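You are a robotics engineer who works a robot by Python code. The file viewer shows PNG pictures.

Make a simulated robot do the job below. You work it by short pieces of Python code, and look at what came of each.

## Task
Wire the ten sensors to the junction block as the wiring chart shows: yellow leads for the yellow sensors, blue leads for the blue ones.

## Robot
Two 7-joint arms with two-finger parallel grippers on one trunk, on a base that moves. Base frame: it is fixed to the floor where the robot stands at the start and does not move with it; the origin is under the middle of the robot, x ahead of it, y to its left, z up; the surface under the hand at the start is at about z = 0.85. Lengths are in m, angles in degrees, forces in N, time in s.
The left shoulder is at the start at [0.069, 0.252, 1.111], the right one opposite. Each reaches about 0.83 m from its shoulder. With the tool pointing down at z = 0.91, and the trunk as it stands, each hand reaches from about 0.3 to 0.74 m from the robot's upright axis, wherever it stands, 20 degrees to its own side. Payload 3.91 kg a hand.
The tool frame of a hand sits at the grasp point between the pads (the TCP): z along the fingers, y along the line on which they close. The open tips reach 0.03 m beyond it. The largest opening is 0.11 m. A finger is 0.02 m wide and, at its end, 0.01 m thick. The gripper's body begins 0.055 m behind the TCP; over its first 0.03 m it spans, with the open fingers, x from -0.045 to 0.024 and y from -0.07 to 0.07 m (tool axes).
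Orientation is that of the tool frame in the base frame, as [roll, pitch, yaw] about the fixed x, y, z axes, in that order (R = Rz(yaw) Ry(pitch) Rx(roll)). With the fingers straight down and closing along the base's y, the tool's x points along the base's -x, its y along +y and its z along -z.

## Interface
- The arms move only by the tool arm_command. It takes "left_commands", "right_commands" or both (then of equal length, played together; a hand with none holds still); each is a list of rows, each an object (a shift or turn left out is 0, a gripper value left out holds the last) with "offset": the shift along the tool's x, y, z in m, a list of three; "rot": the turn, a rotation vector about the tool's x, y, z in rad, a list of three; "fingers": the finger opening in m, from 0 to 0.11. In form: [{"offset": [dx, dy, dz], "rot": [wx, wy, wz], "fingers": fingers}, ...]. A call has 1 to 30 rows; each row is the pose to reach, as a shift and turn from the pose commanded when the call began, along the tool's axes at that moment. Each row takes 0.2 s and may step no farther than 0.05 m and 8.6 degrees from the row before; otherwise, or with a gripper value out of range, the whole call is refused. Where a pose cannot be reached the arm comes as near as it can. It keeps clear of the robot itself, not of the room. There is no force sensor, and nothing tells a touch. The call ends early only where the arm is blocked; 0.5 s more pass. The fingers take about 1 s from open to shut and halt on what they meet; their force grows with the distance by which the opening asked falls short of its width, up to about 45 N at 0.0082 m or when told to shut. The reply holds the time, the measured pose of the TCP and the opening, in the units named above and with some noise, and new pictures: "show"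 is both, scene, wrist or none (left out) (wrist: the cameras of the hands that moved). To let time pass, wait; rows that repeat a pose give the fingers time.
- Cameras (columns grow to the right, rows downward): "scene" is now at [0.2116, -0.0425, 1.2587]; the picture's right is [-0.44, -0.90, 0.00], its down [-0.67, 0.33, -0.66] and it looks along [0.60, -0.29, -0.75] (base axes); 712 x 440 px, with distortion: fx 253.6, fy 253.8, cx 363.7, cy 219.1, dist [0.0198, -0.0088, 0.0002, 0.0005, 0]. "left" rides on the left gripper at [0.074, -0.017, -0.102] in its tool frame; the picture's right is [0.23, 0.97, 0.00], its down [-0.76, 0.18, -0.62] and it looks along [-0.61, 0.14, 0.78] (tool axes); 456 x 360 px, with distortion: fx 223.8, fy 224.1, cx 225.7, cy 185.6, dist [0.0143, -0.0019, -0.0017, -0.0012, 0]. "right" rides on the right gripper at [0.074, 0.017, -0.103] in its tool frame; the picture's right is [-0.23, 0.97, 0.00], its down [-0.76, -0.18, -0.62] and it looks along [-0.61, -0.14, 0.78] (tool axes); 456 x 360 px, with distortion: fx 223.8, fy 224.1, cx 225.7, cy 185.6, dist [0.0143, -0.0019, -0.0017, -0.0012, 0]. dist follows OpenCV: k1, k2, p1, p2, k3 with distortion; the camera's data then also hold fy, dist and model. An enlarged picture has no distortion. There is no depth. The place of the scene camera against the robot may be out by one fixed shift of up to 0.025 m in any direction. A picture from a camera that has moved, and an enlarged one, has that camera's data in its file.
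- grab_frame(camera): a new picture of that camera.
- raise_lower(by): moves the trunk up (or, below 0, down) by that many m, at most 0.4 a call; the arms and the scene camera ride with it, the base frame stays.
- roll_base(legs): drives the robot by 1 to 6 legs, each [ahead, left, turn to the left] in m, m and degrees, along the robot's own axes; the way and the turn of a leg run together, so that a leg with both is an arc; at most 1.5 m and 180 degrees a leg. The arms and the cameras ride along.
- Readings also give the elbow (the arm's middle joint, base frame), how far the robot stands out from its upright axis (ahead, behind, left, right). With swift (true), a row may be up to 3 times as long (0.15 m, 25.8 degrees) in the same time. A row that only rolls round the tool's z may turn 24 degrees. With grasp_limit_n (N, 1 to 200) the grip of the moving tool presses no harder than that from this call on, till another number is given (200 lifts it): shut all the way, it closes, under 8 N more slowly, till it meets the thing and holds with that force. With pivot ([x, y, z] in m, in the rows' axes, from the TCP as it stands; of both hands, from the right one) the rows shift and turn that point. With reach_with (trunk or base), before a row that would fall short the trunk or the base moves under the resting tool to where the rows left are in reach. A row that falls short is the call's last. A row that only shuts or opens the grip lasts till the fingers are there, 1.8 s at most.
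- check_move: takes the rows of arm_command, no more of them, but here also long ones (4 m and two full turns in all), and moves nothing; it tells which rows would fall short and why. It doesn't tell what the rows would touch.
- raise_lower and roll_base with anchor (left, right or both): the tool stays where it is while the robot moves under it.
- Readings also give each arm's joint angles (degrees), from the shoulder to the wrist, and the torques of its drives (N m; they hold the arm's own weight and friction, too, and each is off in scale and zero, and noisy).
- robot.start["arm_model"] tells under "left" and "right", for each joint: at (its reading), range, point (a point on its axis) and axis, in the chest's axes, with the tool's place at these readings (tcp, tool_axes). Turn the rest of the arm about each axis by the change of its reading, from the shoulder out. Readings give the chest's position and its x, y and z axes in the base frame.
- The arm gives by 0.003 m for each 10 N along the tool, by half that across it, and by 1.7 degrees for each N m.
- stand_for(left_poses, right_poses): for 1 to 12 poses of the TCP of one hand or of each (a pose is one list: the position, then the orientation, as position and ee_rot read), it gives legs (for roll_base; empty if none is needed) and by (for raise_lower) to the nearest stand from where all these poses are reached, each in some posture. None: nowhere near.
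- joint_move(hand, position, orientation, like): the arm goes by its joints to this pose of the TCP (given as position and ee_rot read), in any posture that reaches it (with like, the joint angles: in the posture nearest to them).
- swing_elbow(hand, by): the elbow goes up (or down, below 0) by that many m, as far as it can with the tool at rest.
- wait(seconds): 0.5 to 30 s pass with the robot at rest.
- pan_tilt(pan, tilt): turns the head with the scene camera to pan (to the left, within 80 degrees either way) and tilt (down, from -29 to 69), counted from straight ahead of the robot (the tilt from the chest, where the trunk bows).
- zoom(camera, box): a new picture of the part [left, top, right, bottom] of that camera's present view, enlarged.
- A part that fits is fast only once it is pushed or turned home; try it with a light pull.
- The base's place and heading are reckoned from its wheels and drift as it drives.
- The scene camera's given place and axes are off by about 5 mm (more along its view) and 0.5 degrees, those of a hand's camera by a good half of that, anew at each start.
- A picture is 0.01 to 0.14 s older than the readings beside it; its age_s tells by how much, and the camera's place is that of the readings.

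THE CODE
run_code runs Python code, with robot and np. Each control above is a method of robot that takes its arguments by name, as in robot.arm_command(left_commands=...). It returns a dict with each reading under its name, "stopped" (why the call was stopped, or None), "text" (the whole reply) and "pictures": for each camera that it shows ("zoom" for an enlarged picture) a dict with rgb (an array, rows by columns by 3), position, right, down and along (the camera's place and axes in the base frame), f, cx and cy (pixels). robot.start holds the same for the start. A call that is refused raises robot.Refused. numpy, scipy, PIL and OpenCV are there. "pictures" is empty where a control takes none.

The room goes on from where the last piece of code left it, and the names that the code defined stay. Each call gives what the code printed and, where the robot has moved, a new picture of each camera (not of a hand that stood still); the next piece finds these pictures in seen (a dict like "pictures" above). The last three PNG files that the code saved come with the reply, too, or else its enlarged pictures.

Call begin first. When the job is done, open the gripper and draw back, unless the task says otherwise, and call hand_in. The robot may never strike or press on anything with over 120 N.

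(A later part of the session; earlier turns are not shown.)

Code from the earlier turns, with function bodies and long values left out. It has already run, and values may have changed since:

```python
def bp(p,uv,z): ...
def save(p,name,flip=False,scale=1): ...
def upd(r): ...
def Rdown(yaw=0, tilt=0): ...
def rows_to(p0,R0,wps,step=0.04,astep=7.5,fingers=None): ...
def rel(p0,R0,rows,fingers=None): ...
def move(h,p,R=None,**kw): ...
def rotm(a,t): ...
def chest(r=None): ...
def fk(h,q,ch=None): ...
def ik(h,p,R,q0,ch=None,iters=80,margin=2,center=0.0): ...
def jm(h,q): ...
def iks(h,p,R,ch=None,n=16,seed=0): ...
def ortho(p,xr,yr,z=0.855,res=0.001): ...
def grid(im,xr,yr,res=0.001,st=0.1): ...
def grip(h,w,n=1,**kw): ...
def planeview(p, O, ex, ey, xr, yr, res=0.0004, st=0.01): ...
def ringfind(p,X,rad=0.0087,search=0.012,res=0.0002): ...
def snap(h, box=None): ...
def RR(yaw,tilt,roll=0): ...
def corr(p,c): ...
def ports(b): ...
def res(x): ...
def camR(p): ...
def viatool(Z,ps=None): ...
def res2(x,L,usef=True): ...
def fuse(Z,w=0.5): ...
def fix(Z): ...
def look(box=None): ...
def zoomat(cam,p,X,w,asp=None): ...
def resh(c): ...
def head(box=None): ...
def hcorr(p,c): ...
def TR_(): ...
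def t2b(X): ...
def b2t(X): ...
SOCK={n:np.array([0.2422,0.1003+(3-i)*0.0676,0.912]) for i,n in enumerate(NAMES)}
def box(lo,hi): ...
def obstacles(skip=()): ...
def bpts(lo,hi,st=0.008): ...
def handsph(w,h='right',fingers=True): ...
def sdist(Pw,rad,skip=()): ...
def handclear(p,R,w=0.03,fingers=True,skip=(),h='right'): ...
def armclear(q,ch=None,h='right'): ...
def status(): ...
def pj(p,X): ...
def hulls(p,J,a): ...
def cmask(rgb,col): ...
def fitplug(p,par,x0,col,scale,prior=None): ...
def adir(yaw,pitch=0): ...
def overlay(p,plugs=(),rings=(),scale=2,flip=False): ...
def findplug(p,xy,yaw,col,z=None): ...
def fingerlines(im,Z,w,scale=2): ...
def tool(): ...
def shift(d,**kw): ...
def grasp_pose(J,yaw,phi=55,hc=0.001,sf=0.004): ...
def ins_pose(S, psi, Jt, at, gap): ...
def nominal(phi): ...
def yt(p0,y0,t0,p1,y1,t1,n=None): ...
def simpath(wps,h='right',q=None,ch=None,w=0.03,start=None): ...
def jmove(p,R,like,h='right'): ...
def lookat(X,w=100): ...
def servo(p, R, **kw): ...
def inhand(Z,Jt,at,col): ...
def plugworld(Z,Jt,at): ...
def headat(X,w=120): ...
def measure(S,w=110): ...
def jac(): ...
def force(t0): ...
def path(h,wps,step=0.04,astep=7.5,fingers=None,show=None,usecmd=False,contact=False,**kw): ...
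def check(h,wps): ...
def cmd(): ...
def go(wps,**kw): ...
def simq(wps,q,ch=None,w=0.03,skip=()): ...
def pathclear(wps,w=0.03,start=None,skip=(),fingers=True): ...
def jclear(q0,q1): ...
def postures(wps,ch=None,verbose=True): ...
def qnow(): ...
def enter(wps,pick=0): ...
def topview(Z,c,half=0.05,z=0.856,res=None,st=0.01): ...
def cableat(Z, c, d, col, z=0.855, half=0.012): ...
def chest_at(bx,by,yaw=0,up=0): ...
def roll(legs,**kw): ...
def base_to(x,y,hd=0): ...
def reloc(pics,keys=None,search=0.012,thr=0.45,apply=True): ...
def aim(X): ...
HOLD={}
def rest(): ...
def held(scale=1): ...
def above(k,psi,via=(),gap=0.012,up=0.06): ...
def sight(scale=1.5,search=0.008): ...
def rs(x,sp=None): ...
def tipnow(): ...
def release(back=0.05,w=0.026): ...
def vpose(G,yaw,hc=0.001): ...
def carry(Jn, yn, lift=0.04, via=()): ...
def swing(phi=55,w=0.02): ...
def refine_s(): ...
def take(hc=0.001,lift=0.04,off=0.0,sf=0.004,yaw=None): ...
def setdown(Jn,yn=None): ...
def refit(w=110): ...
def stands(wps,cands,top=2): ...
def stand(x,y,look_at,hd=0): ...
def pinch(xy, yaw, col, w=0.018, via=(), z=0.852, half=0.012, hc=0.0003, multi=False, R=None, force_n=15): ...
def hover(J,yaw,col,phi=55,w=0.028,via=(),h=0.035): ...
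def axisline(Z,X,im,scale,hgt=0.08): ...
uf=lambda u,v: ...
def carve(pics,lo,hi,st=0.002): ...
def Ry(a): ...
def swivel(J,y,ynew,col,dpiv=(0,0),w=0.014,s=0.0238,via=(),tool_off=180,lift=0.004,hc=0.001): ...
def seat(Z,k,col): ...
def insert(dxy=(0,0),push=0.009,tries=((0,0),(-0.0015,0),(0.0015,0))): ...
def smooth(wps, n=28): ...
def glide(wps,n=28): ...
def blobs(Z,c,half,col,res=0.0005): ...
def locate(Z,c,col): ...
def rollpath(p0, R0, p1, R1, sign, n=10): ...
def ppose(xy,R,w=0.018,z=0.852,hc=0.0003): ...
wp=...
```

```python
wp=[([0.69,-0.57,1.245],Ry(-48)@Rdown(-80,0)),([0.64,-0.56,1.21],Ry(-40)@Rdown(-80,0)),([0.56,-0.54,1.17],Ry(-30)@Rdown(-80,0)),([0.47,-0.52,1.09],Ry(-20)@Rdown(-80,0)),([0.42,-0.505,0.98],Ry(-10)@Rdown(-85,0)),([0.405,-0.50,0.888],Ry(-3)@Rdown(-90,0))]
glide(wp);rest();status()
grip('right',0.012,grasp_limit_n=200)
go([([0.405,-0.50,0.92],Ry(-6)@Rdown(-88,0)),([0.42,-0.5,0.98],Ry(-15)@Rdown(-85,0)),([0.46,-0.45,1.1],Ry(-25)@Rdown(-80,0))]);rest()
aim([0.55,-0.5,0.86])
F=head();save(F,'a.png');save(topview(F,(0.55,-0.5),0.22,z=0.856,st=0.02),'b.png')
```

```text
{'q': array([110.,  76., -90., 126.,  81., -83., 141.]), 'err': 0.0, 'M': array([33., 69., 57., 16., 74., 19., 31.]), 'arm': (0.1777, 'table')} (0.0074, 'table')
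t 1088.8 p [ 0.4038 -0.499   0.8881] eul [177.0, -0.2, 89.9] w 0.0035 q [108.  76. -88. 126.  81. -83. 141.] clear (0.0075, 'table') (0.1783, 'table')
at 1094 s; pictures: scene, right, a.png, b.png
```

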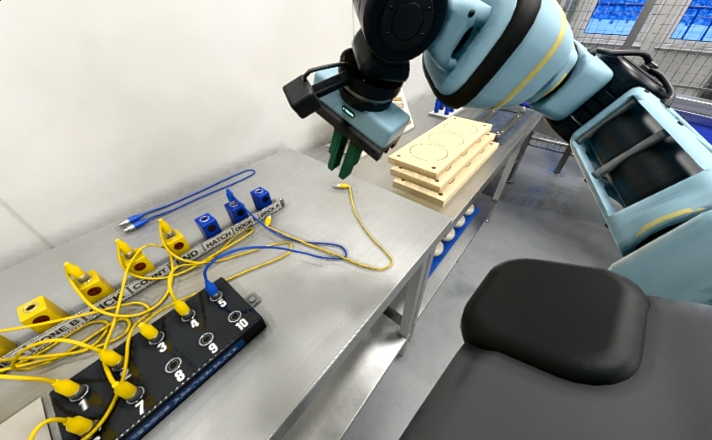

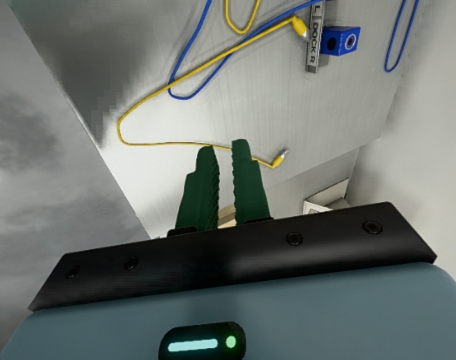

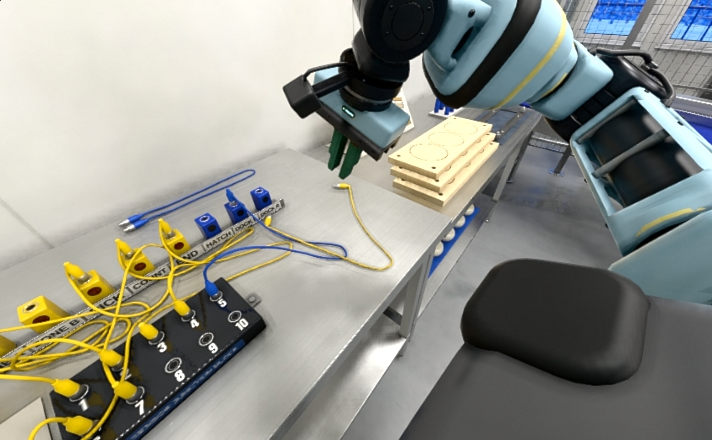

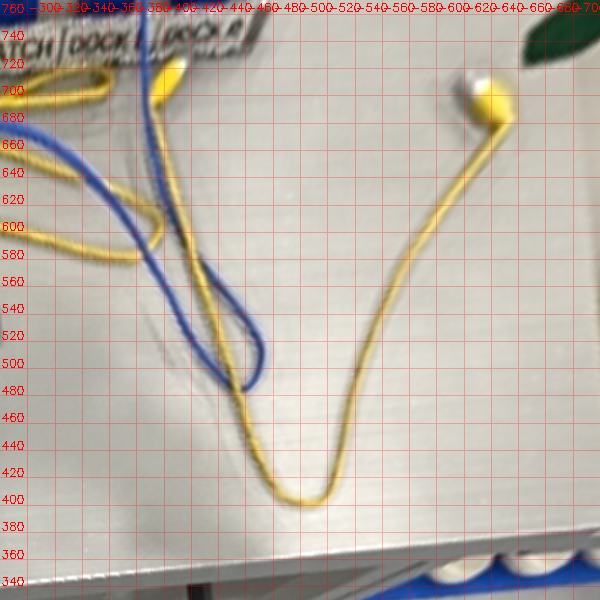

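```python
Z=lookat([0.70,-0.4,0.857],110);J1,y1,s1=locate(Z,[0.708,-0.392,0.8575],'y');print(J1,y1,s1)
save(overlay(Z,[(J1,adir(y1))],scale=1.5),'a.png')
Z2=lookat([0.70,-0.62,0.857],90);J2,y2,s2=locate(Z2,[0.697,-0.63,0.8575],'y');print(J2,y2,s2)
save(overlay(Z2,[(J2,adir(y2))],scale=1.5),'b.png')
save(headat([0.66,-0.4,0.86],150),'c.png')
for J,y in ((J1,y1),(J2,y2)):
    pg,Rg=grasp_pose(J,y,50);print(handclear(pg,Rg,0.026,skip=('table',)))
    stands([(pg+[0,0,0.09],Rg),(pg,Rg)],[(0.0,-0.15),(0.1,-0.2),(0.1,-0.35)])
```

```text
[ 0.7116 -0.4067  0.8575] -37.63777591727688 0.82
[ 0.6974 -0.6318  0.8575] 42.16130946943167 1.25
(-0.0014, 'label')
(0.0, -0.15) [([122, 28, -98, 84, 43, -88, -83], [113, 27, -101, 80, 37, -82, -78], 0.0, [51, 50, 46, 61, 123, 29, 91], 0.05, 39), ([124, 28, -102, 84, -134, 86, 98], [118, 26, -109, 80, -138, 79, 106], 0.0, [48, 49, 38, 61, 26, 31, 66], 0.05, 16)]
(0.1, -0.2) [([132, 28, -110, 106, 52, -96, -63], [122, 26, -114, 102, 44, -93, -58], 0.0, [41, 49, 33, 39, 115, 20, 111], 0.05, 30), ([130, 28, -108, 106, -129, 97, 116], [123, 25, -115, 102, -136, 92, 123], 0.0, [42, 48, 32, 39, 28, 20, 49], 0.05, 17)]
(0.1, -0.35) [([133, 2, -112, 87, 63, -96, -58], [124, 0, -116, 83, 56, -93, -53], 0.0, [40, 23, 31, 58, 103, 20, 116], 0.05, 30), ([133, 2, -111, 87, -117, 97, 122], [124, -1, -117, 83, -123, 92, 128], 0.0, [40, 22, 30, 58, 41, 20, 44], 0.05, 25)]
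(-0.0045, 'cheese')
(0.0, -0.15) [([108, 57, -72, 48, -58, 64, -62], [98, 53, -71, 42, -53, 59, -71], 0.0, [65, 76, 75, 40, 108, 53, 101], 0.0206, 21), ([103, 56, -61, 48, 114, -67, 120], [93, 52, -57, 42, 116, -62, 111], 0.0, [71, 75, 87, 40, 48, 50, 54], 0.0206, 9)]
(0.1, -0.2) [([101, 78, -72, 89, -61, 49, -44], [91, 76, -75, 86, -56, 40, -55], 0.0, [72, 69, 72, 56, 104, 69, 117], 0.0206, 21), ([100, 78, -71, 89, 118, -50, 136], [90, 76, -73, 86, 124, -40, 125], 0.0, [73, 69, 74, 56, 40, 69, 39], 0.0206, 4)]
(0.1, -0.35) [([104, 70, -76, 107, -88, 42, -8], [95, 68, -80, 104, -92, 31, -12], 0.0, [69, 77, 67, 37, 72, 77, 160], 0.0206, 21), ([131, 70, -108, 107, 99, -32, 170], [118, 68, -109, 104, 95, -22, 168], 0.0, [43, 78, 38, 37, 66, 86, 3], 0.0206, -18)]
at 1094 s; pictures: a.png, b.png, c.png
```

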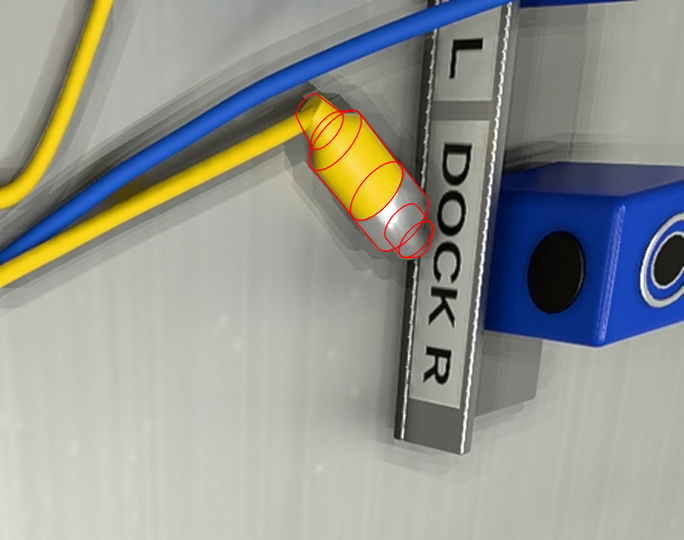

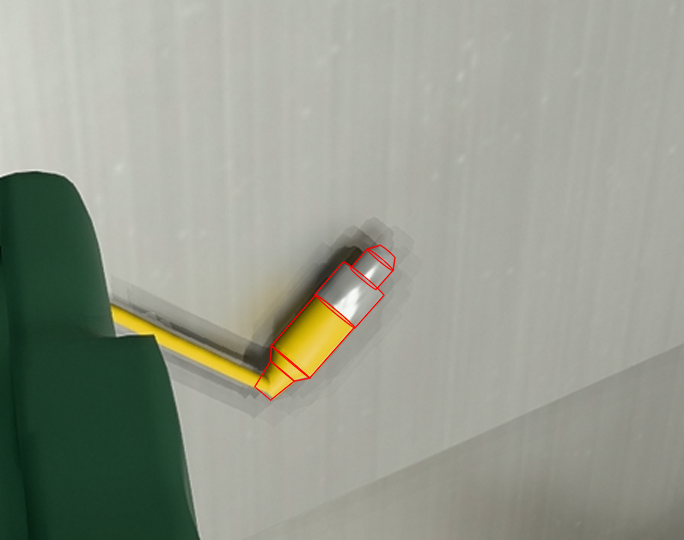

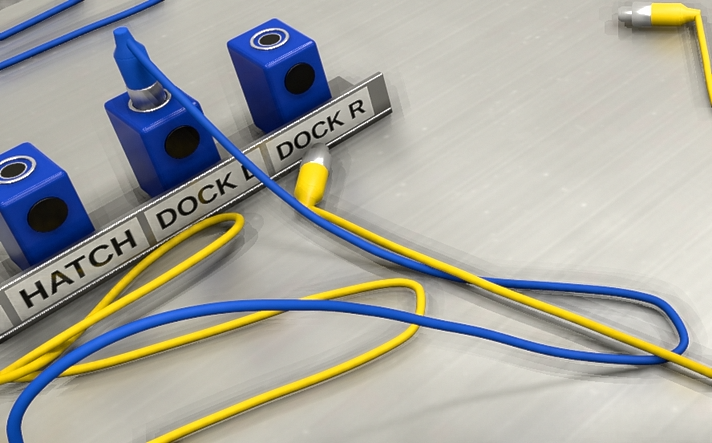

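```python
stand(0.11,-0.25,[0.65,-0.5,0.87]);status()
p0,R0=cmd();pv,Rv=vpose(J2+0.0238*adir(y2),y2,0.001)
via=rollpath(p0,R0,pv+[-0.02,0.02,0.14],Ry(-8)@Rv,0,n=6)
print(simq(via,qnow()));go(via)
im=swivel(J2,y2,-10,'y',dpiv=(-0.015,0.06),tool_off=0);save(im,'a.png');rest();status()
Z2=lookat(HOLD['J'],130);J2,y2,s2=findplug(Z2,HOLD['J'],HOLD['yaw'],'y');print(J2,y2,s2);save(overlay(Z2,[(J2,adir(y2))],scale=1),'b.png')
```

```text
base [0.111, -0.2499, 0.8] [0.487, 0.295, 0.545, 0.617]
reloc ['HATCH', 10] shift [-0.6  0.1] turn 0.06 rms 0.01
t 1097.4 p [ 0.568  -0.5477  1.1013] eul [155.3, 4.1, 99.0] w 0.0116 q [131.  67. -76. 126.  88. -96. 139.] clear (0.2168, 'table') (0.1989, 'cheese')
{'q': array([128.,  53., -90.,  87.,  91., -92.,  -8.]), 'err': 0.0, 'M': array([39., 76., 57., 20., 73., 20., 41.]), 'arm': (0.1698, 'cheese')}
{'q': array([116.,  48., -89.,  74.,  89., -89., -16.]), 'err': 0.0, 'M': array([ 49.,  71.,  58.,  64.,  74.,  19., 156.]), 'arm': (0.1248, 'cheese')} (0.041, 'table') (0.0902, 'cheese')
[ 0.6969 -0.6313  0.8575] 42.32005891162757 0.56
(0.0799, 'cheese')
width 0.0085
t 1111.5 p [ 0.7132 -0.602   0.9315] eul [-179.8, 0.0, 170.0] w 0.0221 q [115.  47. -86.  75.  88. -91.  39.] clear (0.0514, 'table') (0.1235, 'cheese')
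[ 0.6903 -0.5979  0.8575] -10.325330352695989 0.57
at 1111 s; pictures: scene, right, left, a.png, b.png
```

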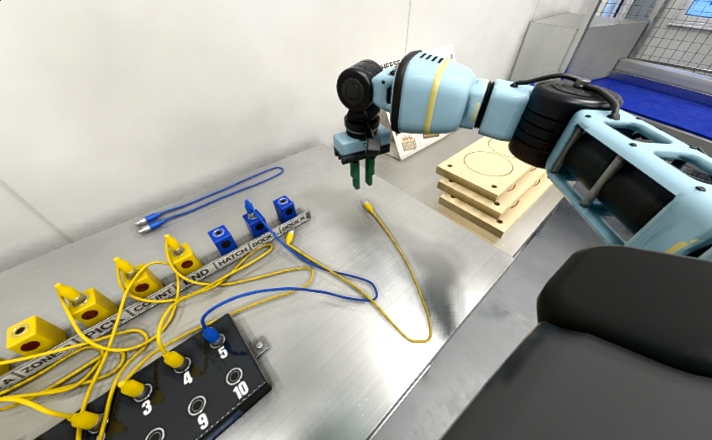

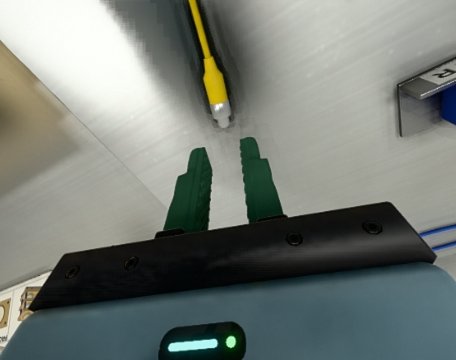

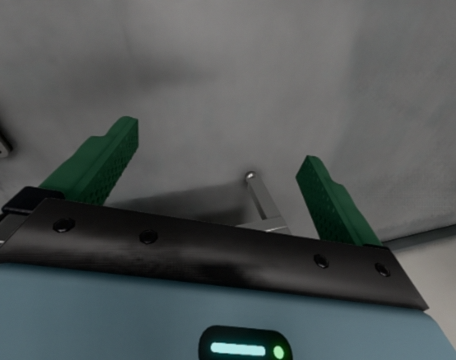

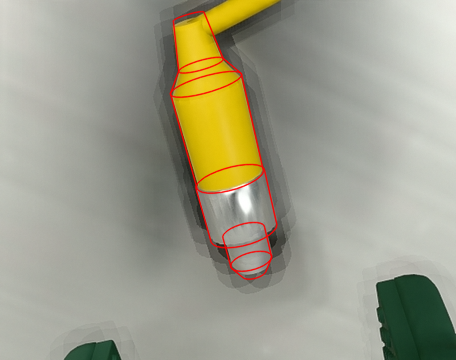

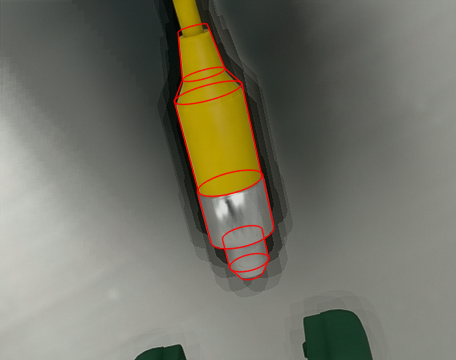

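```python
pg,Rg=grasp_pose(J2,y2,50);p0,R0=cmd()
go([(p0+[-0.03,0.02,0.08],Ry(-10)@R0)]);p0,R0=cmd()
via=rollpath(p0,R0,pg+[0,0,0.14],Rg,-1,n=8)
print(simq(via,qnow()),pathclear(via,0.026))
go(via[:4])
im=hover(J2,y2,'y',phi=50,w=0.026,via=via[4:]);save(im,'a.png');status()
im=take();save(im,'b.png');status()
```

```text
{'q': array([ 122.,   70.,  -92.,  125.,   45.,  -72., -107.]), 'err': 0.0, 'M': array([46., 77., 55., 19., 79., 24., 65.]), 'arm': (0.1551, 'cheese')} (0.1253, 'table')
{'q': array([104.,  68., -97., 120.,  23., -62., -94.]), 'err': 0.0, 'M': array([47., 77., 50., 19., 96., 36., 65.]), 'arm': (0.0782, 'cheese')} (0.036, 'table') (0.1003, 'cheese')
plug [ 0.6895 -0.5982  0.8575] -9.9 0.56 w 0.0261
t 1121.2 p [ 0.6651 -0.5931  0.9138] eul [179.8, -50.0, -10.2] w 0.0261 q [ 115.   68. -104.  122.   29.  -64.  -95.] clear (0.0368, 'table') (0.1034, 'cheese')
pre-grip [ 1.9  0.4 32.9] [0.644 0.014 0.765] 0.55 dz -0.7
width 0.0133
ds -0.5 finger corner at s 3.5
t 1124.4 p [ 0.6631 -0.5938  0.9187] eul [179.9, -49.9, -9.8] w 0.0133 q [ 117.   69. -105.  123.   30.  -63.  -96.] clear (0.0417, 'table') (0.1067, 'cheese')
at 1124 s; pictures: scene, right, a.png, b.png
```

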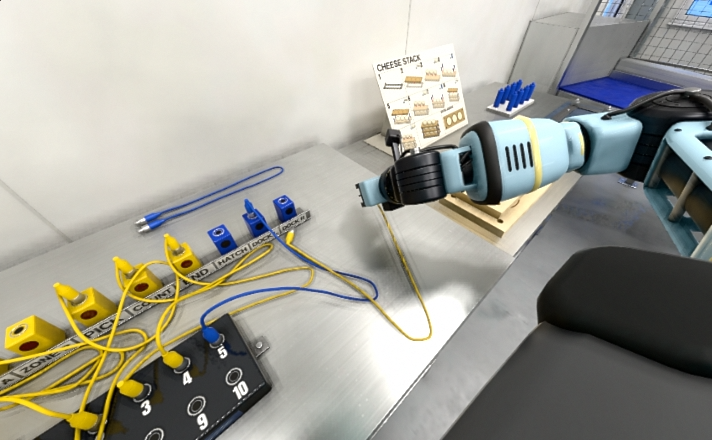

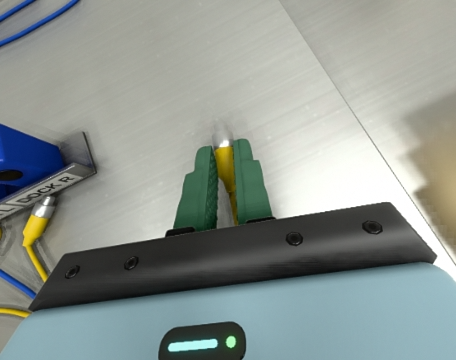

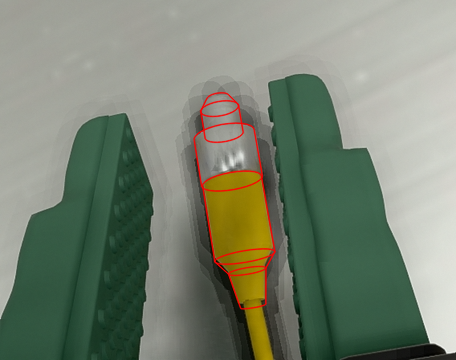

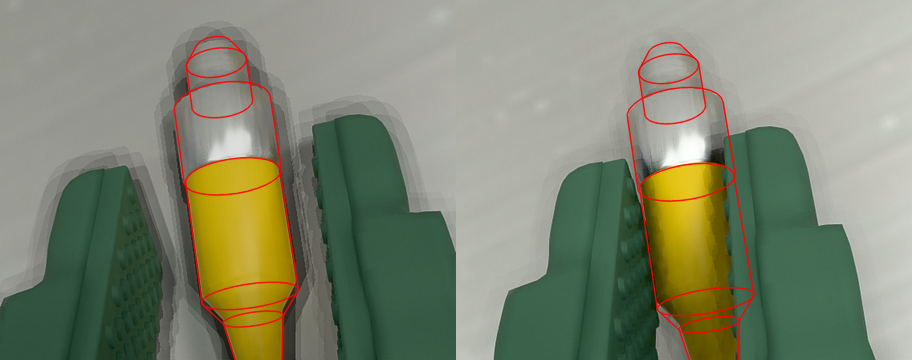

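```python
p0,R0=cmd();y0=HOLD['yaw']+180
go([([0.66,-0.58,1.03],R0)])
wp=yt([0.66,-0.58,1.03],y0,-50,[0.67,-0.56,1.1],85,5)
print(simq(wp,qnow()),pathclear(wp,0.014));go(wp)
wp=yt([0.67,-0.56,1.1],85,5,[0.70,-0.6,1.28],10,55)
print(simq(wp,qnow()),pathclear(wp,0.014));go(wp);rest();status()
stand(-0.03,-0.19,[0.6,-0.45,0.9]);status()
p0,R0=cmd()
wp=yt(p0,10,55,[0.58,-0.6,1.45],-5,80)+yt([0.58,-0.6,1.45],-5,80,[0.57,-0.61,1.55],-5,90)
glide(wp);rest();status();save(head(),'a.png')
```

```text
{'q': array([ 140.,   48.,  -95.,   82.,  107., -100.,  -49.]), 'err': 0.0, 'M': array([30., 69., 51., 20., 57., 12., 70.]), 'arm': (0.1768, 'cheese')} (0.1557, 'table')
{'q': array([142.,  61., -74.,  97.,  81., -76.,  28.]), 'err': 0.0, 'M': array([ 28.,  72.,  59.,  47.,  54.,  14., 129.]), 'arm': (0.211, 'cheese')} (0.2083, 'DOCK R')
t 1133.1 p [ 0.6983 -0.6002  1.281 ] eul [-180.0, 55.0, -169.7] w 0.0133 q [147.  62. -82.  97.  83. -73.  28.] clear (0.2556, 'sign') (0.2442, 'cheese')
base [-0.0333, -0.1883, 0.4] [0.617, 0.295, 0.545, 0.602]
reloc ['ZONE B', 'HATCH', 'DOCK R', 8, 9, 10] shift [0.9 0.2] turn -0.08 rms 0.31
t 1136.6 p [ 0.557  -0.5397  1.2803] eul [-179.8, 55.1, -169.6] w 0.0133 q [147.  62. -82.  97.  83. -73.  28.] clear (0.3702, 'sign') (0.3233, 'cheese')
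{'q': array([151.,  44., -56.,  66.,  53., -68.,  19.]), 'err': 0.0, 'M': array([ 19.,  67.,  69.,  49.,  84.,  41., 142.]), 'arm': (0.3238, 'cheese')} (0.3747, 'sign')
t 1143.1 p [ 0.5717 -0.6091  1.5501] eul [-178.5, 89.7, 176.1] w 0.0133 q [156.  45. -65.  66.  57. -65.  22.] clear (0.4505, 'wall') (0.3461, 'table')
at 1143 s; pictures: scene, right, left, a.png
```

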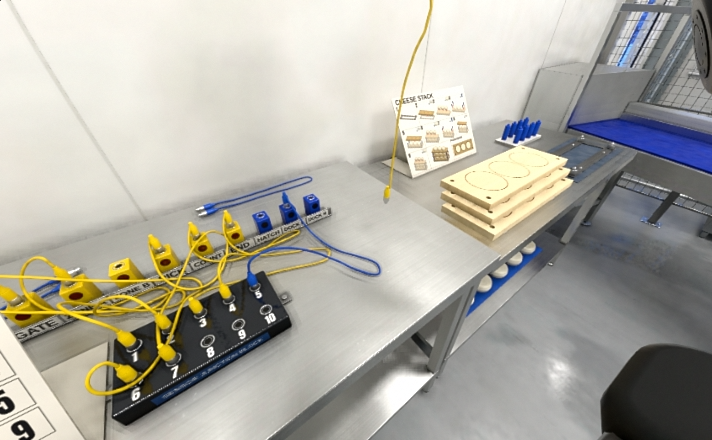

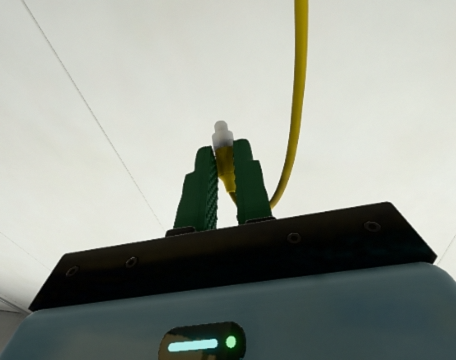

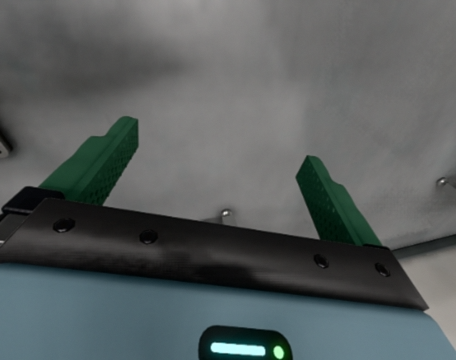

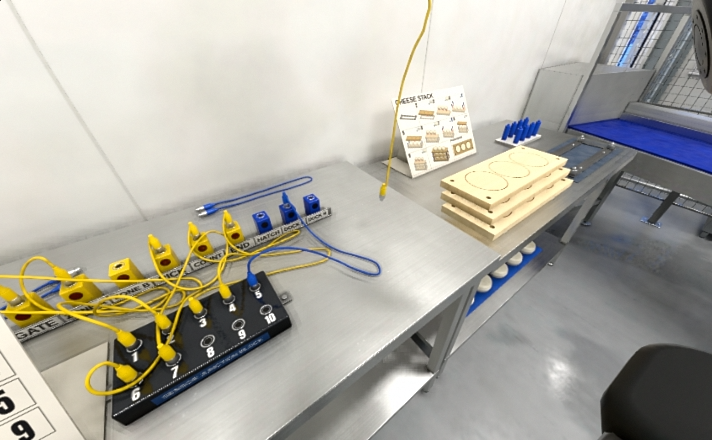

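```python
upd(robot.wait(seconds=2))
wp=[([0.585,-0.60,1.50],Rdown(-5,85)),([0.55,-0.54,1.40],Rdown(0,72)),([0.48,-0.44,1.25],Rdown(10,55)),([0.44,-0.30,1.10],Rdown(15,42))]
glide(wp);rest();status();aim([0.5,-0.35,0.87]);save(head(),'b.png')
im=above(8,15,via=[([0.455,-0.19,1.03],Rdown(15,40))]);save(im,'a.png')
```

```text
{'q': array([126.,  41., -75., 131.,  68., -90.,  74.]), 'err': 0.0, 'M': array([18., 64., 72., 13., 90., 24., 98.]), 'arm': (0.2462, 'cheese')} (0.1819, 'plug5')
t 1155.7 p [ 0.4417 -0.2995  1.101 ] eul [-180.0, 42.4, -165.0] w 0.0133 q [128.  42. -78. 131.  68. -88.  74.] clear (0.181, 'plug5') (0.254, 'cheese')
{'q': array([115.,  13., -99., 110.,  44., -80.,  90.]), 'err': 0.0, 'M': array([42., 36., 48., 15., 99., 27., 82.]), 'arm': (0.1464, 'plug7')} (0.0211, 'plug7') (0.0161, 'plug7')
t 1161.0 p [ 0.471  -0.1451  0.9479] eul [179.8, 40.0, -165.2] w 0.0133 q [116.  14. -93. 111.  47. -83.  87.] clear (0.0218, 'plug7') (0.1689, 'plug7')
ring [ 0.  -0.5  0. ] 0.71 tip-ring mm [ 1.3  0.2 12.5] tilt [-0.1  0.2]
at 1161 s; pictures: scene, right, b.png, a.png
```

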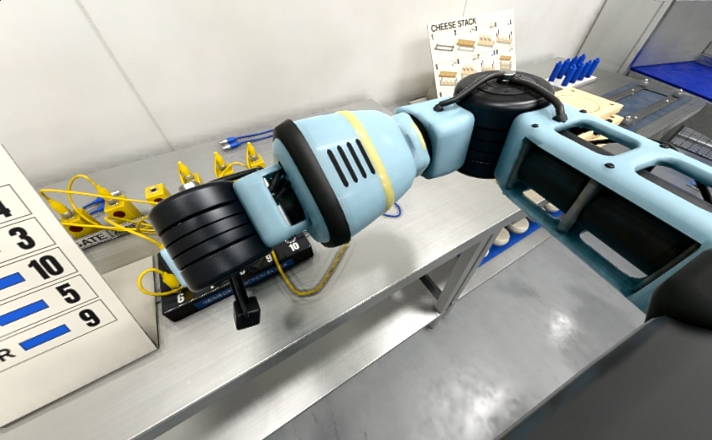

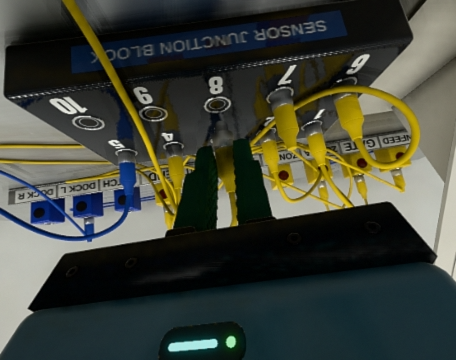

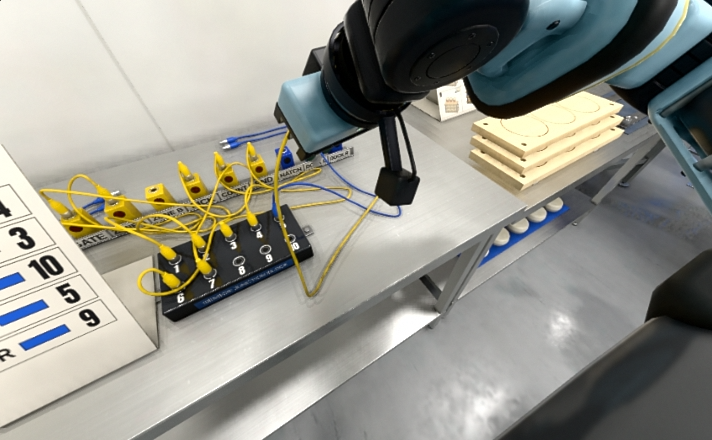

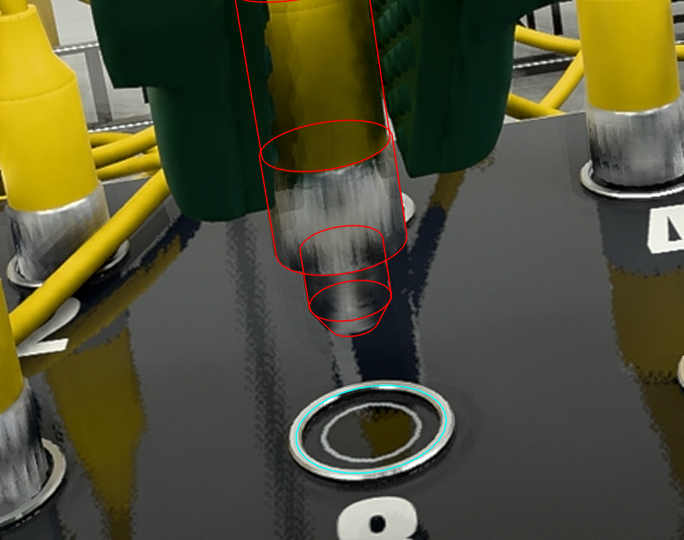

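```python
im=insert();save(im,'a.png')
if HOLD['ok']:
    im=release(w=0.024);save(np.ascontiguousarray(im),'b.png');shift([0,0,0.08],step=0.02)
    go([([0.45,-0.16,1.13],Rdown(15,42))]);status();aim([0.55,-0.45,0.87]);save(headat([0.55,-0.52,0.857],250),'c.png')
```

```text
sightings [[0.3, 0.2], [-0.4, -0.3], [-0.0, 0.0], [0.1, 0.0]]
[('in', [-0.5, -0.1, -5.4], [-2.9, -2.5, 7.5]), ('push', [0.5, 0.3, -10.0], [-2.1, -1.9, 18.5]), ('pull', [-0.1, -0.1, -10.2], [-2.2, -0.8, -9.2]), ('again', [-0.2, -0.5, -10.0], [-3.6, -2.3, 10.6])]
seated and fast: True
t 1177.0 p [ 0.4517 -0.16    1.1295] eul [179.9, 41.8, -164.9] w 0.0242 q [132.  15. -77. 112.  67. -94.  80.] clear (0.1532, 'chart') (0.2775, 'table')
at 1179 s; pictures: scene, right, a.png, b.png, c.png
```

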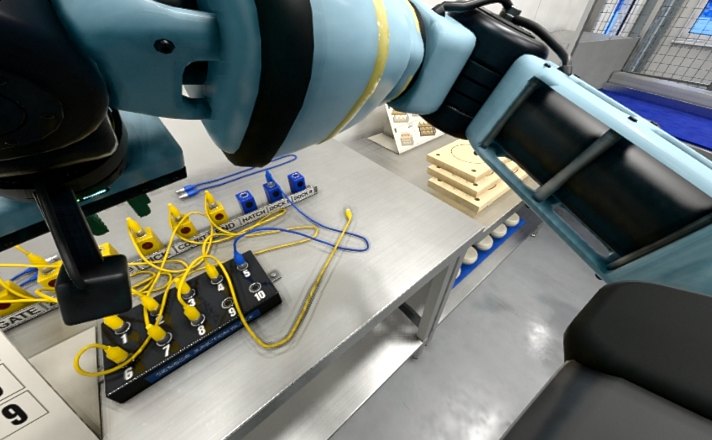

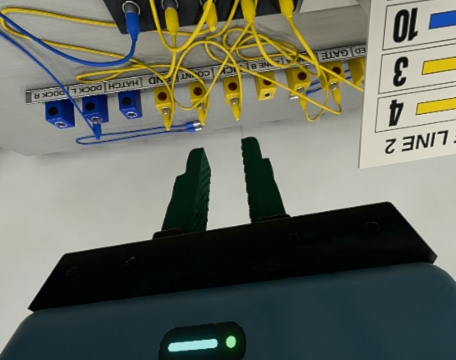

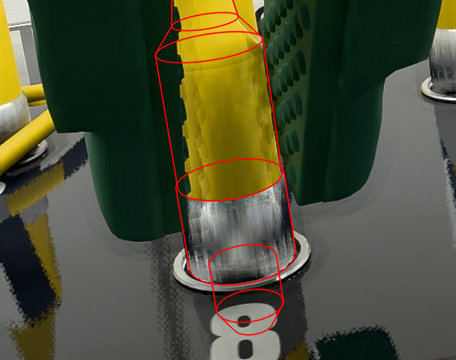

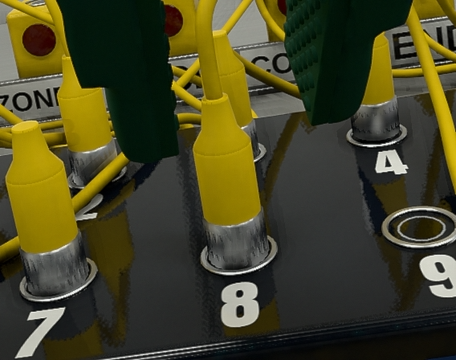

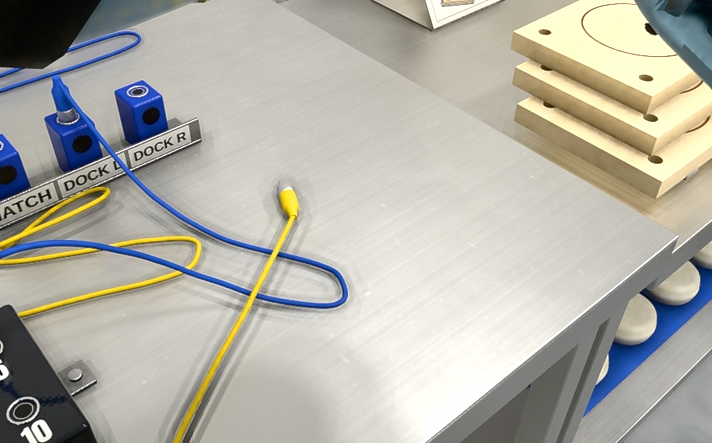

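```python
Zb=headat([0.55,-0.52,0.857],250);c=bp(Zb,(288,198),0.8575);print(c)
Zb=headat(c,90);JB,yB,sB=findplug(Zb,c[:2],-20,'y');print(JB,yB,sB)
save(overlay(Zb,[(JB,adir(yB))],scale=1),'b.png')
assert sB>0.5
pg,Rg=grasp_pose(JB,yB,50);p0,R0=cmd()
w1=yt(p0,15,42,[0.54,-0.38,1.1],90,0);w2=yt([0.54,-0.38,1.1],90,0,pg+[0,0,0.16],yB+180,-50)
print(simq(w1+w2,qnow()),pathclear(w1+w2,0.026))
go(w1)
im=hover(JB,yB,'y',phi=50,w=0.026,via=w2);save(im,'a.png');status()
```

```text
[ 0.6072 -0.4879  0.8575]
[ 0.6106 -0.4892  0.8575] -22.092052150651455 0.87
{'q': array([ 136.,   49., -107.,  110.,   49.,  -79.,  -91.]), 'err': 0.0, 'M': array([29., 43., 40., 33., 61., 12., 81.]), 'arm': (0.2561, 'table')} (0.161, 'table')
{'q': array([ 114.,   48., -107.,  106.,   29.,  -73.,  -80.]), 'err': 0.0, 'M': array([29., 54., 40., 34., 65., 10., 81.]), 'arm': (0.1001, 'table')} (0.036, 'table') (0.1086, 'label')
plug [ 0.6105 -0.4904  0.8575] -21.0 0.55 w 0.0262
t 1186.0 p [ 0.5887 -0.4799  0.913 ] eul [-179.5, -50.2, -22.2] w 0.0262 q [ 124.   47. -114.  108.   35.  -72.  -79.] clear (0.036, 'table') (0.1349, 'table')
at 1186 s; pictures: scene, right, b.png, a.png
```

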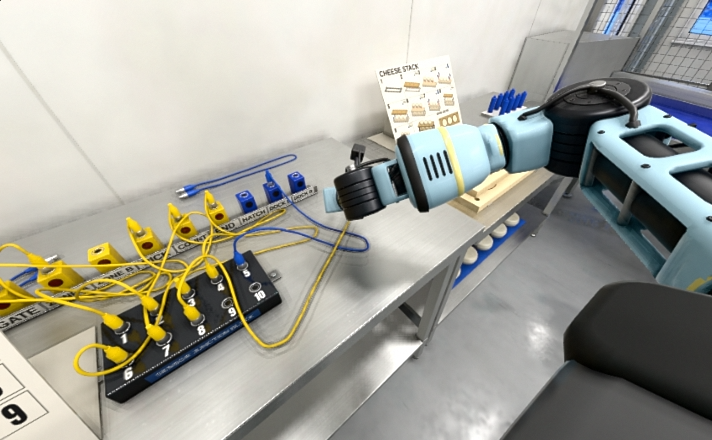

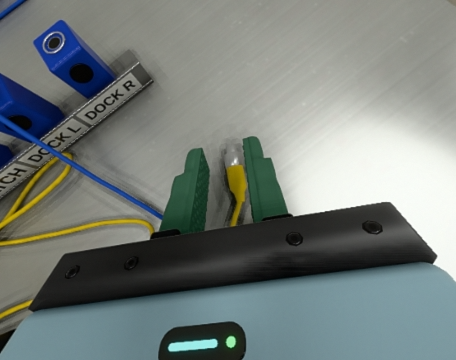

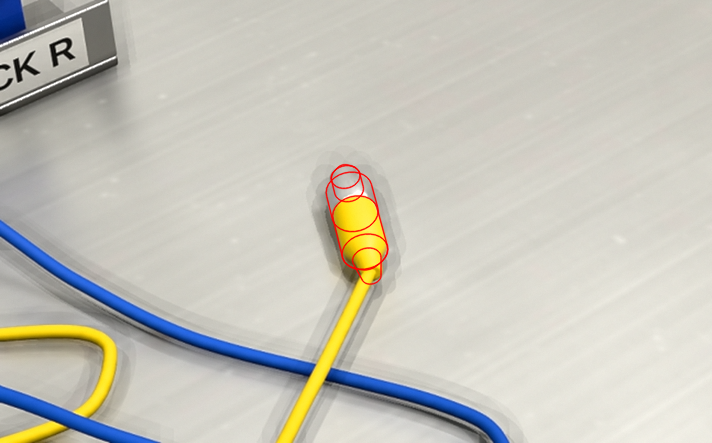

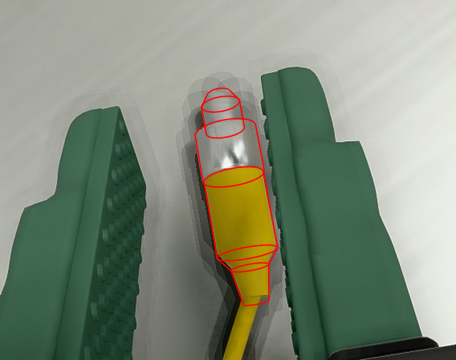

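```python
im=take();save(im,'a.png');status()
S=t2b(SOCK['ZONE B']);print(S)
for psi in (15,30,45,60,80):
    pi,Ri=ins_pose(S,psi,HOLD['Jt'],HOLD['at'],-0.0106)
    print(psi,pi,handclear(pi,Ri,0.024,skip=('ZONE B',)))
    stands([(pi+[0,0,0.09],Ri),(pi,Ri)],[(0.13,-0.08),(0.16,-0.04)],top=1)
p0,R0=cmd();y0=HOLD['yaw']+180
go([([0.58,-0.48,1.03],R0)])
wp=yt([0.58,-0.48,1.03],y0,-50,[0.55,-0.44,1.1],80,5)
print(simq(wp,qnow()),pathclear(wp,0.014));go(wp)
wp=yt([0.55,-0.44,1.1],80,5,[0.53,-0.34,1.22],30,55)+yt([0.53,-0.34,1.22],30,55,[0.50,-0.22,1.42],25,80)
print(simq(wp,qnow()),pathclear(wp,0.014));go(wp);rest();status()
aim([0.55,-0.15,1.0]);save(head(),'b.png')
```

```text
pre-grip [ 0.9 -0.1 33.6] [ 0.641 -0.01   0.767] 0.57 dz 0.4
width 0.0132
ds -0.5 finger corner at s 3.6
t 1189.2 p [ 0.5858 -0.4824  0.9188] eul [179.9, -50.1, -21.0] w 0.0132 q [ 124.   48. -114.  109.   35.  -72.  -80.] clear (0.0419, 'table') (0.1405, 'table')
[ 0.7193 -0.0152  0.913 ]
15 [ 0.6992 -0.0206  0.9502] (0.0279, 'PICK')
(0.13, -0.08) [([124, 9, -84, 94, 58, -83, 71], [117, 9, -91, 96, 50, -77, 76], 0.0, [48, 32, 56, 48, 108, 34, 96], 0.0133, 13)]
(0.16, -0.04) [([126, 17, -85, 106, 60, -85, 75], [118, 17, -92, 108, 49, -79, 80], 0.0, [47, 40, 55, 36, 108, 32, 92], 0.0133, 13)]
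30 [ 0.7013 -0.0256  0.9502] (0.0258, 'plugPICK')
(0.13, -0.08) [([122, 14, -81, 96, 62, -75, 54], [114, 15, -87, 98, 52, -69, 58], 0.0, [51, 37, 60, 46, 105, 42, 114], 0.05, 40)]
(0.16, -0.04) [([122, 22, -81, 108, 63, -77, 58], [114, 22, -87, 109, 51, -71, 62], 0.0, [51, 45, 60, 35, 105, 40, 110], 0.05, 40)]
45 [ 0.7046 -0.0299  0.9502] (0.0171, 'plugPICK')
(0.13, -0.08) [([120, 18, -79, 95, 70, -67, 35], [112, 18, -84, 96, 61, -61, 37], 0.0, [53, 41, 63, 48, 97, 50, 135], 0.0851, 40)]
(0.16, -0.04) [([120, 26, -79, 106, 70, -69, 38], [111, 26, -84, 107, 60, -63, 41], 0.0, [53, 49, 63, 37, 97, 48, 131], 0.0851, 40)]
60 [ 0.7089 -0.0332  0.9502] (0.0118, 'plugPICK')
(0.13, -0.08) [([119, 19, -78, 90, 82, -63, 12], [111, 20, -82, 92, 74, -56, 13], 0.0, [54, 43, 65, 52, 84, 54, 159], 0.0946, 40)]
(0.16, -0.04) [([119, 27, -77, 101, 82, -64, 16], [110, 28, -82, 103, 73, -57, 16], 0.0, [54, 51, 65, 41, 85, 54, 156], 0.0955, 40)]
80 [ 0.7157 -0.0357  0.9502] (0.0145, 'plugPICK')
(0.13, -0.08) [([117, 17, -74, 79, 98, -67, -20], [108, 18, -77, 81, 93, -60, -22], 0.0, [56, 41, 70, 63, 68, 50, 150], 0.0934, 40)]
(0.16, -0.04) [([116, 26, -74, 91, 99, -67, -16], [108, 27, -77, 93, 92, -60, -18], 0.0, [57, 49, 70, 51, 68, 51, 154], 0.0934, 40)]
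{'q': array([139.,  39., -95.,  78., 107., -97., -40.]), 'err': 0.0, 'M': array([31., 59., 42., 36., 57., 13., 84.]), 'arm': (0.2629, 'table')} (0.1557, 'table')
{'q': array([147.,  26., -66.,  99.,  59., -73.,  55.]), 'err': 0.0, 'M': array([ 23.,  49.,  58.,  33.,  55.,  19., 117.]), 'arm': (0.2817, 'cheese')} (0.2259, 'plugDOCK L')
t 1198.6 p [ 0.5001 -0.2189  1.4202] eul [180.0, 79.8, -155.1] w 0.0129 q [154.  28. -74.  99.  62. -68.  59.] clear (0.3528, 'chart') (0.3417, 'table')
at 1201 s; pictures: scene, right, a.png, b.png
```

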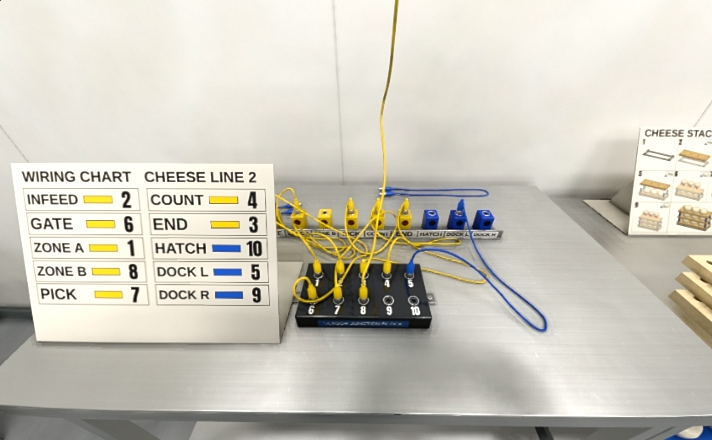

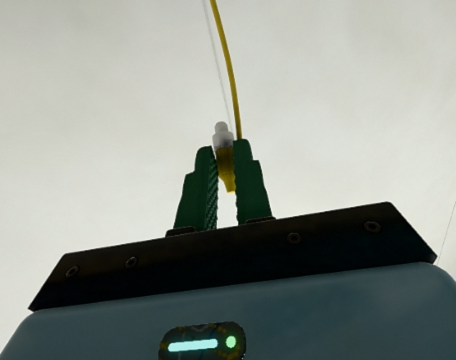

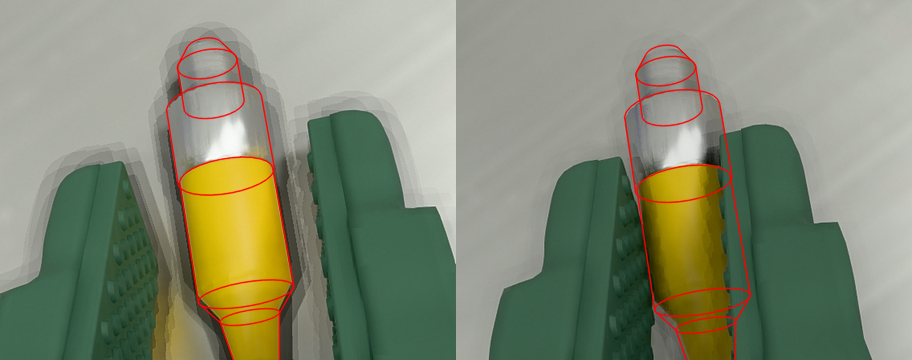

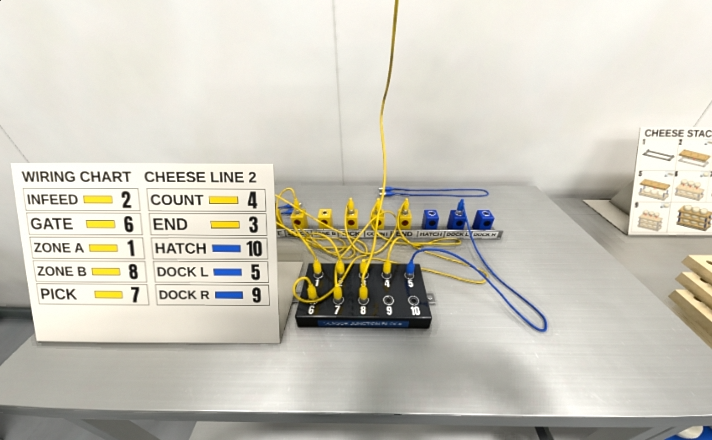

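```python
go([([0.51,-0.22,1.34],Rdown(25,70))])
stand(0.13,-0.10,[0.65,-0.1,0.9]);status()
p0,R0=cmd()
wp=yt(p0,25,70,[0.655,-0.125,1.22],30,52)+yt([0.655,-0.125,1.22],30,52,[0.655,-0.10,1.08],38,40)
glide(wp);rest();status();save(head(),'b.png')
im=above('ZONE B',38,via=[([0.67,-0.06,1.04],Rdown(38,40))],up=0.05);save(im,'a.png')
```

```text
base [0.1282, -0.1055, 0.6] [0.58, 0.294, 0.545, 0.457]
reloc ['ZONE B', 'HATCH', 'DOCK R', 9, 10] shift [ 0.2 -1.1] turn 0.0 rms 0.49
t 1205.3 p [ 0.6721 -0.1334  1.3407] eul [-179.7, 69.8, -155.0] w 0.013 q [148.  29. -75. 103.  65. -71.  59.] clear (0.2408, 'chart') (0.2411, 'table')
{'q': array([126.,  27., -81., 110.,  71., -72.,  50.]), 'err': 0.0, 'M': array([ 25.,  50.,  66.,  33.,  91.,  39., 114.]), 'arm': (0.1616, 'chart')} (0.0828, 'chart')
t 1212.5 p [ 0.6533 -0.0996  1.0805] eul [-180.0, 40.0, -141.9] w 0.013 q [130.  27. -86. 110.  73. -68.  51.] clear (0.082, 'chart') (0.1615, 'chart')
{'q': array([114.,  14., -93.,  94.,  56., -59.,  52.]), 'err': 0.0, 'M': array([ 43.,  37.,  54.,  36.,  94.,  48., 119.]), 'arm': (0.0683, 'chart')} (0.0295, 'plugPICK') (0.0208, 'plugPICK')
t 1215.3 p [ 0.7016 -0.0294  0.974 ] eul [-179.9, 40.0, -141.8] w 0.013 q [120.  14. -94.  95.  61. -59.  52.] clear (0.0305, 'plugPICK') (0.0688, 'chart')
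ring [ 0.8 -0.   0. ] 0.82 tip-ring mm [-3.  -0.4 12.6] tilt [ 0. -0.]
at 1215 s; pictures: scene, right, left, b.png, a.png
```

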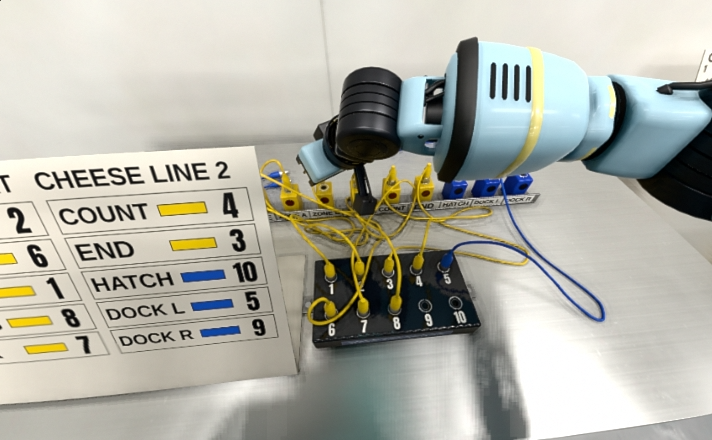

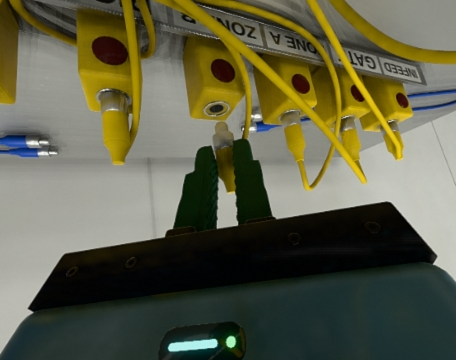

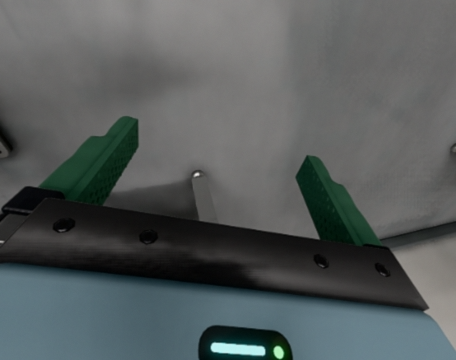

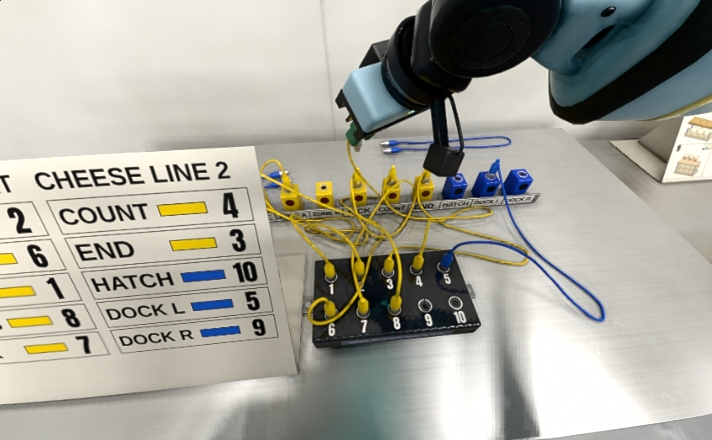

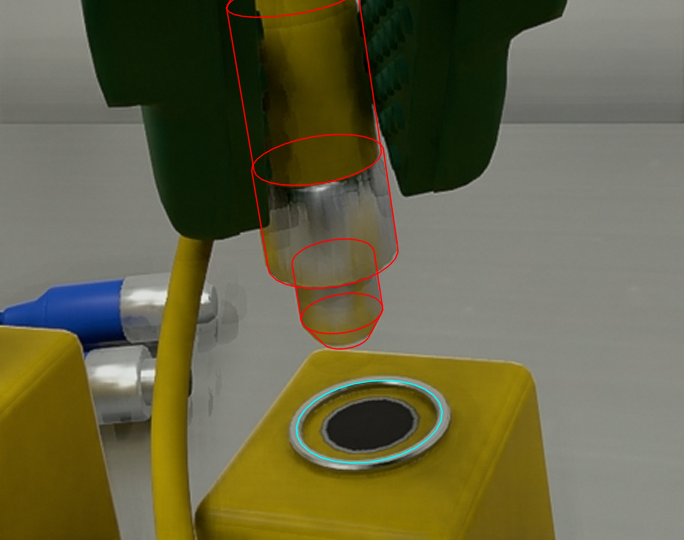

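```python
im=insert();save(im,'a.png')
if HOLD['ok']:
    im=release(w=0.024,back=0.04);save(np.ascontiguousarray(im),'b.png');shift([0.005,-0.01,0.08],step=0.02);go([([0.70,-0.12,1.15],Rdown(38,40))]);status()
```

```text
sightings [[-0.3, -0.3], [-0.3, -0.6], [0.2, 0.8], [0.4, 0.1]]
[('in', [0.5, -1.4, -4.3], [-1.4, 0.1, 6.6]), ('push', [0.1, -0.6, -9.8], [-1.9, -3.3, 17.7]), ('pull', [0.0, -0.7, -9.9], [-2.7, -0.8, -4.8]), ('again', [0.6, -0.7, -10.1], [-3.3, -1.8, 11.5])]
seated and fast: True
t 1231.1 p [ 0.6978 -0.1203  1.1506] eul [-180.0, 39.9, -141.8] w 0.0243 q [133.  27. -81.  98.  83. -71.  38.] clear (0.1401, 'chart') (0.2232, 'chart')
at 1231 s; pictures: scene, right, a.png, b.png
```

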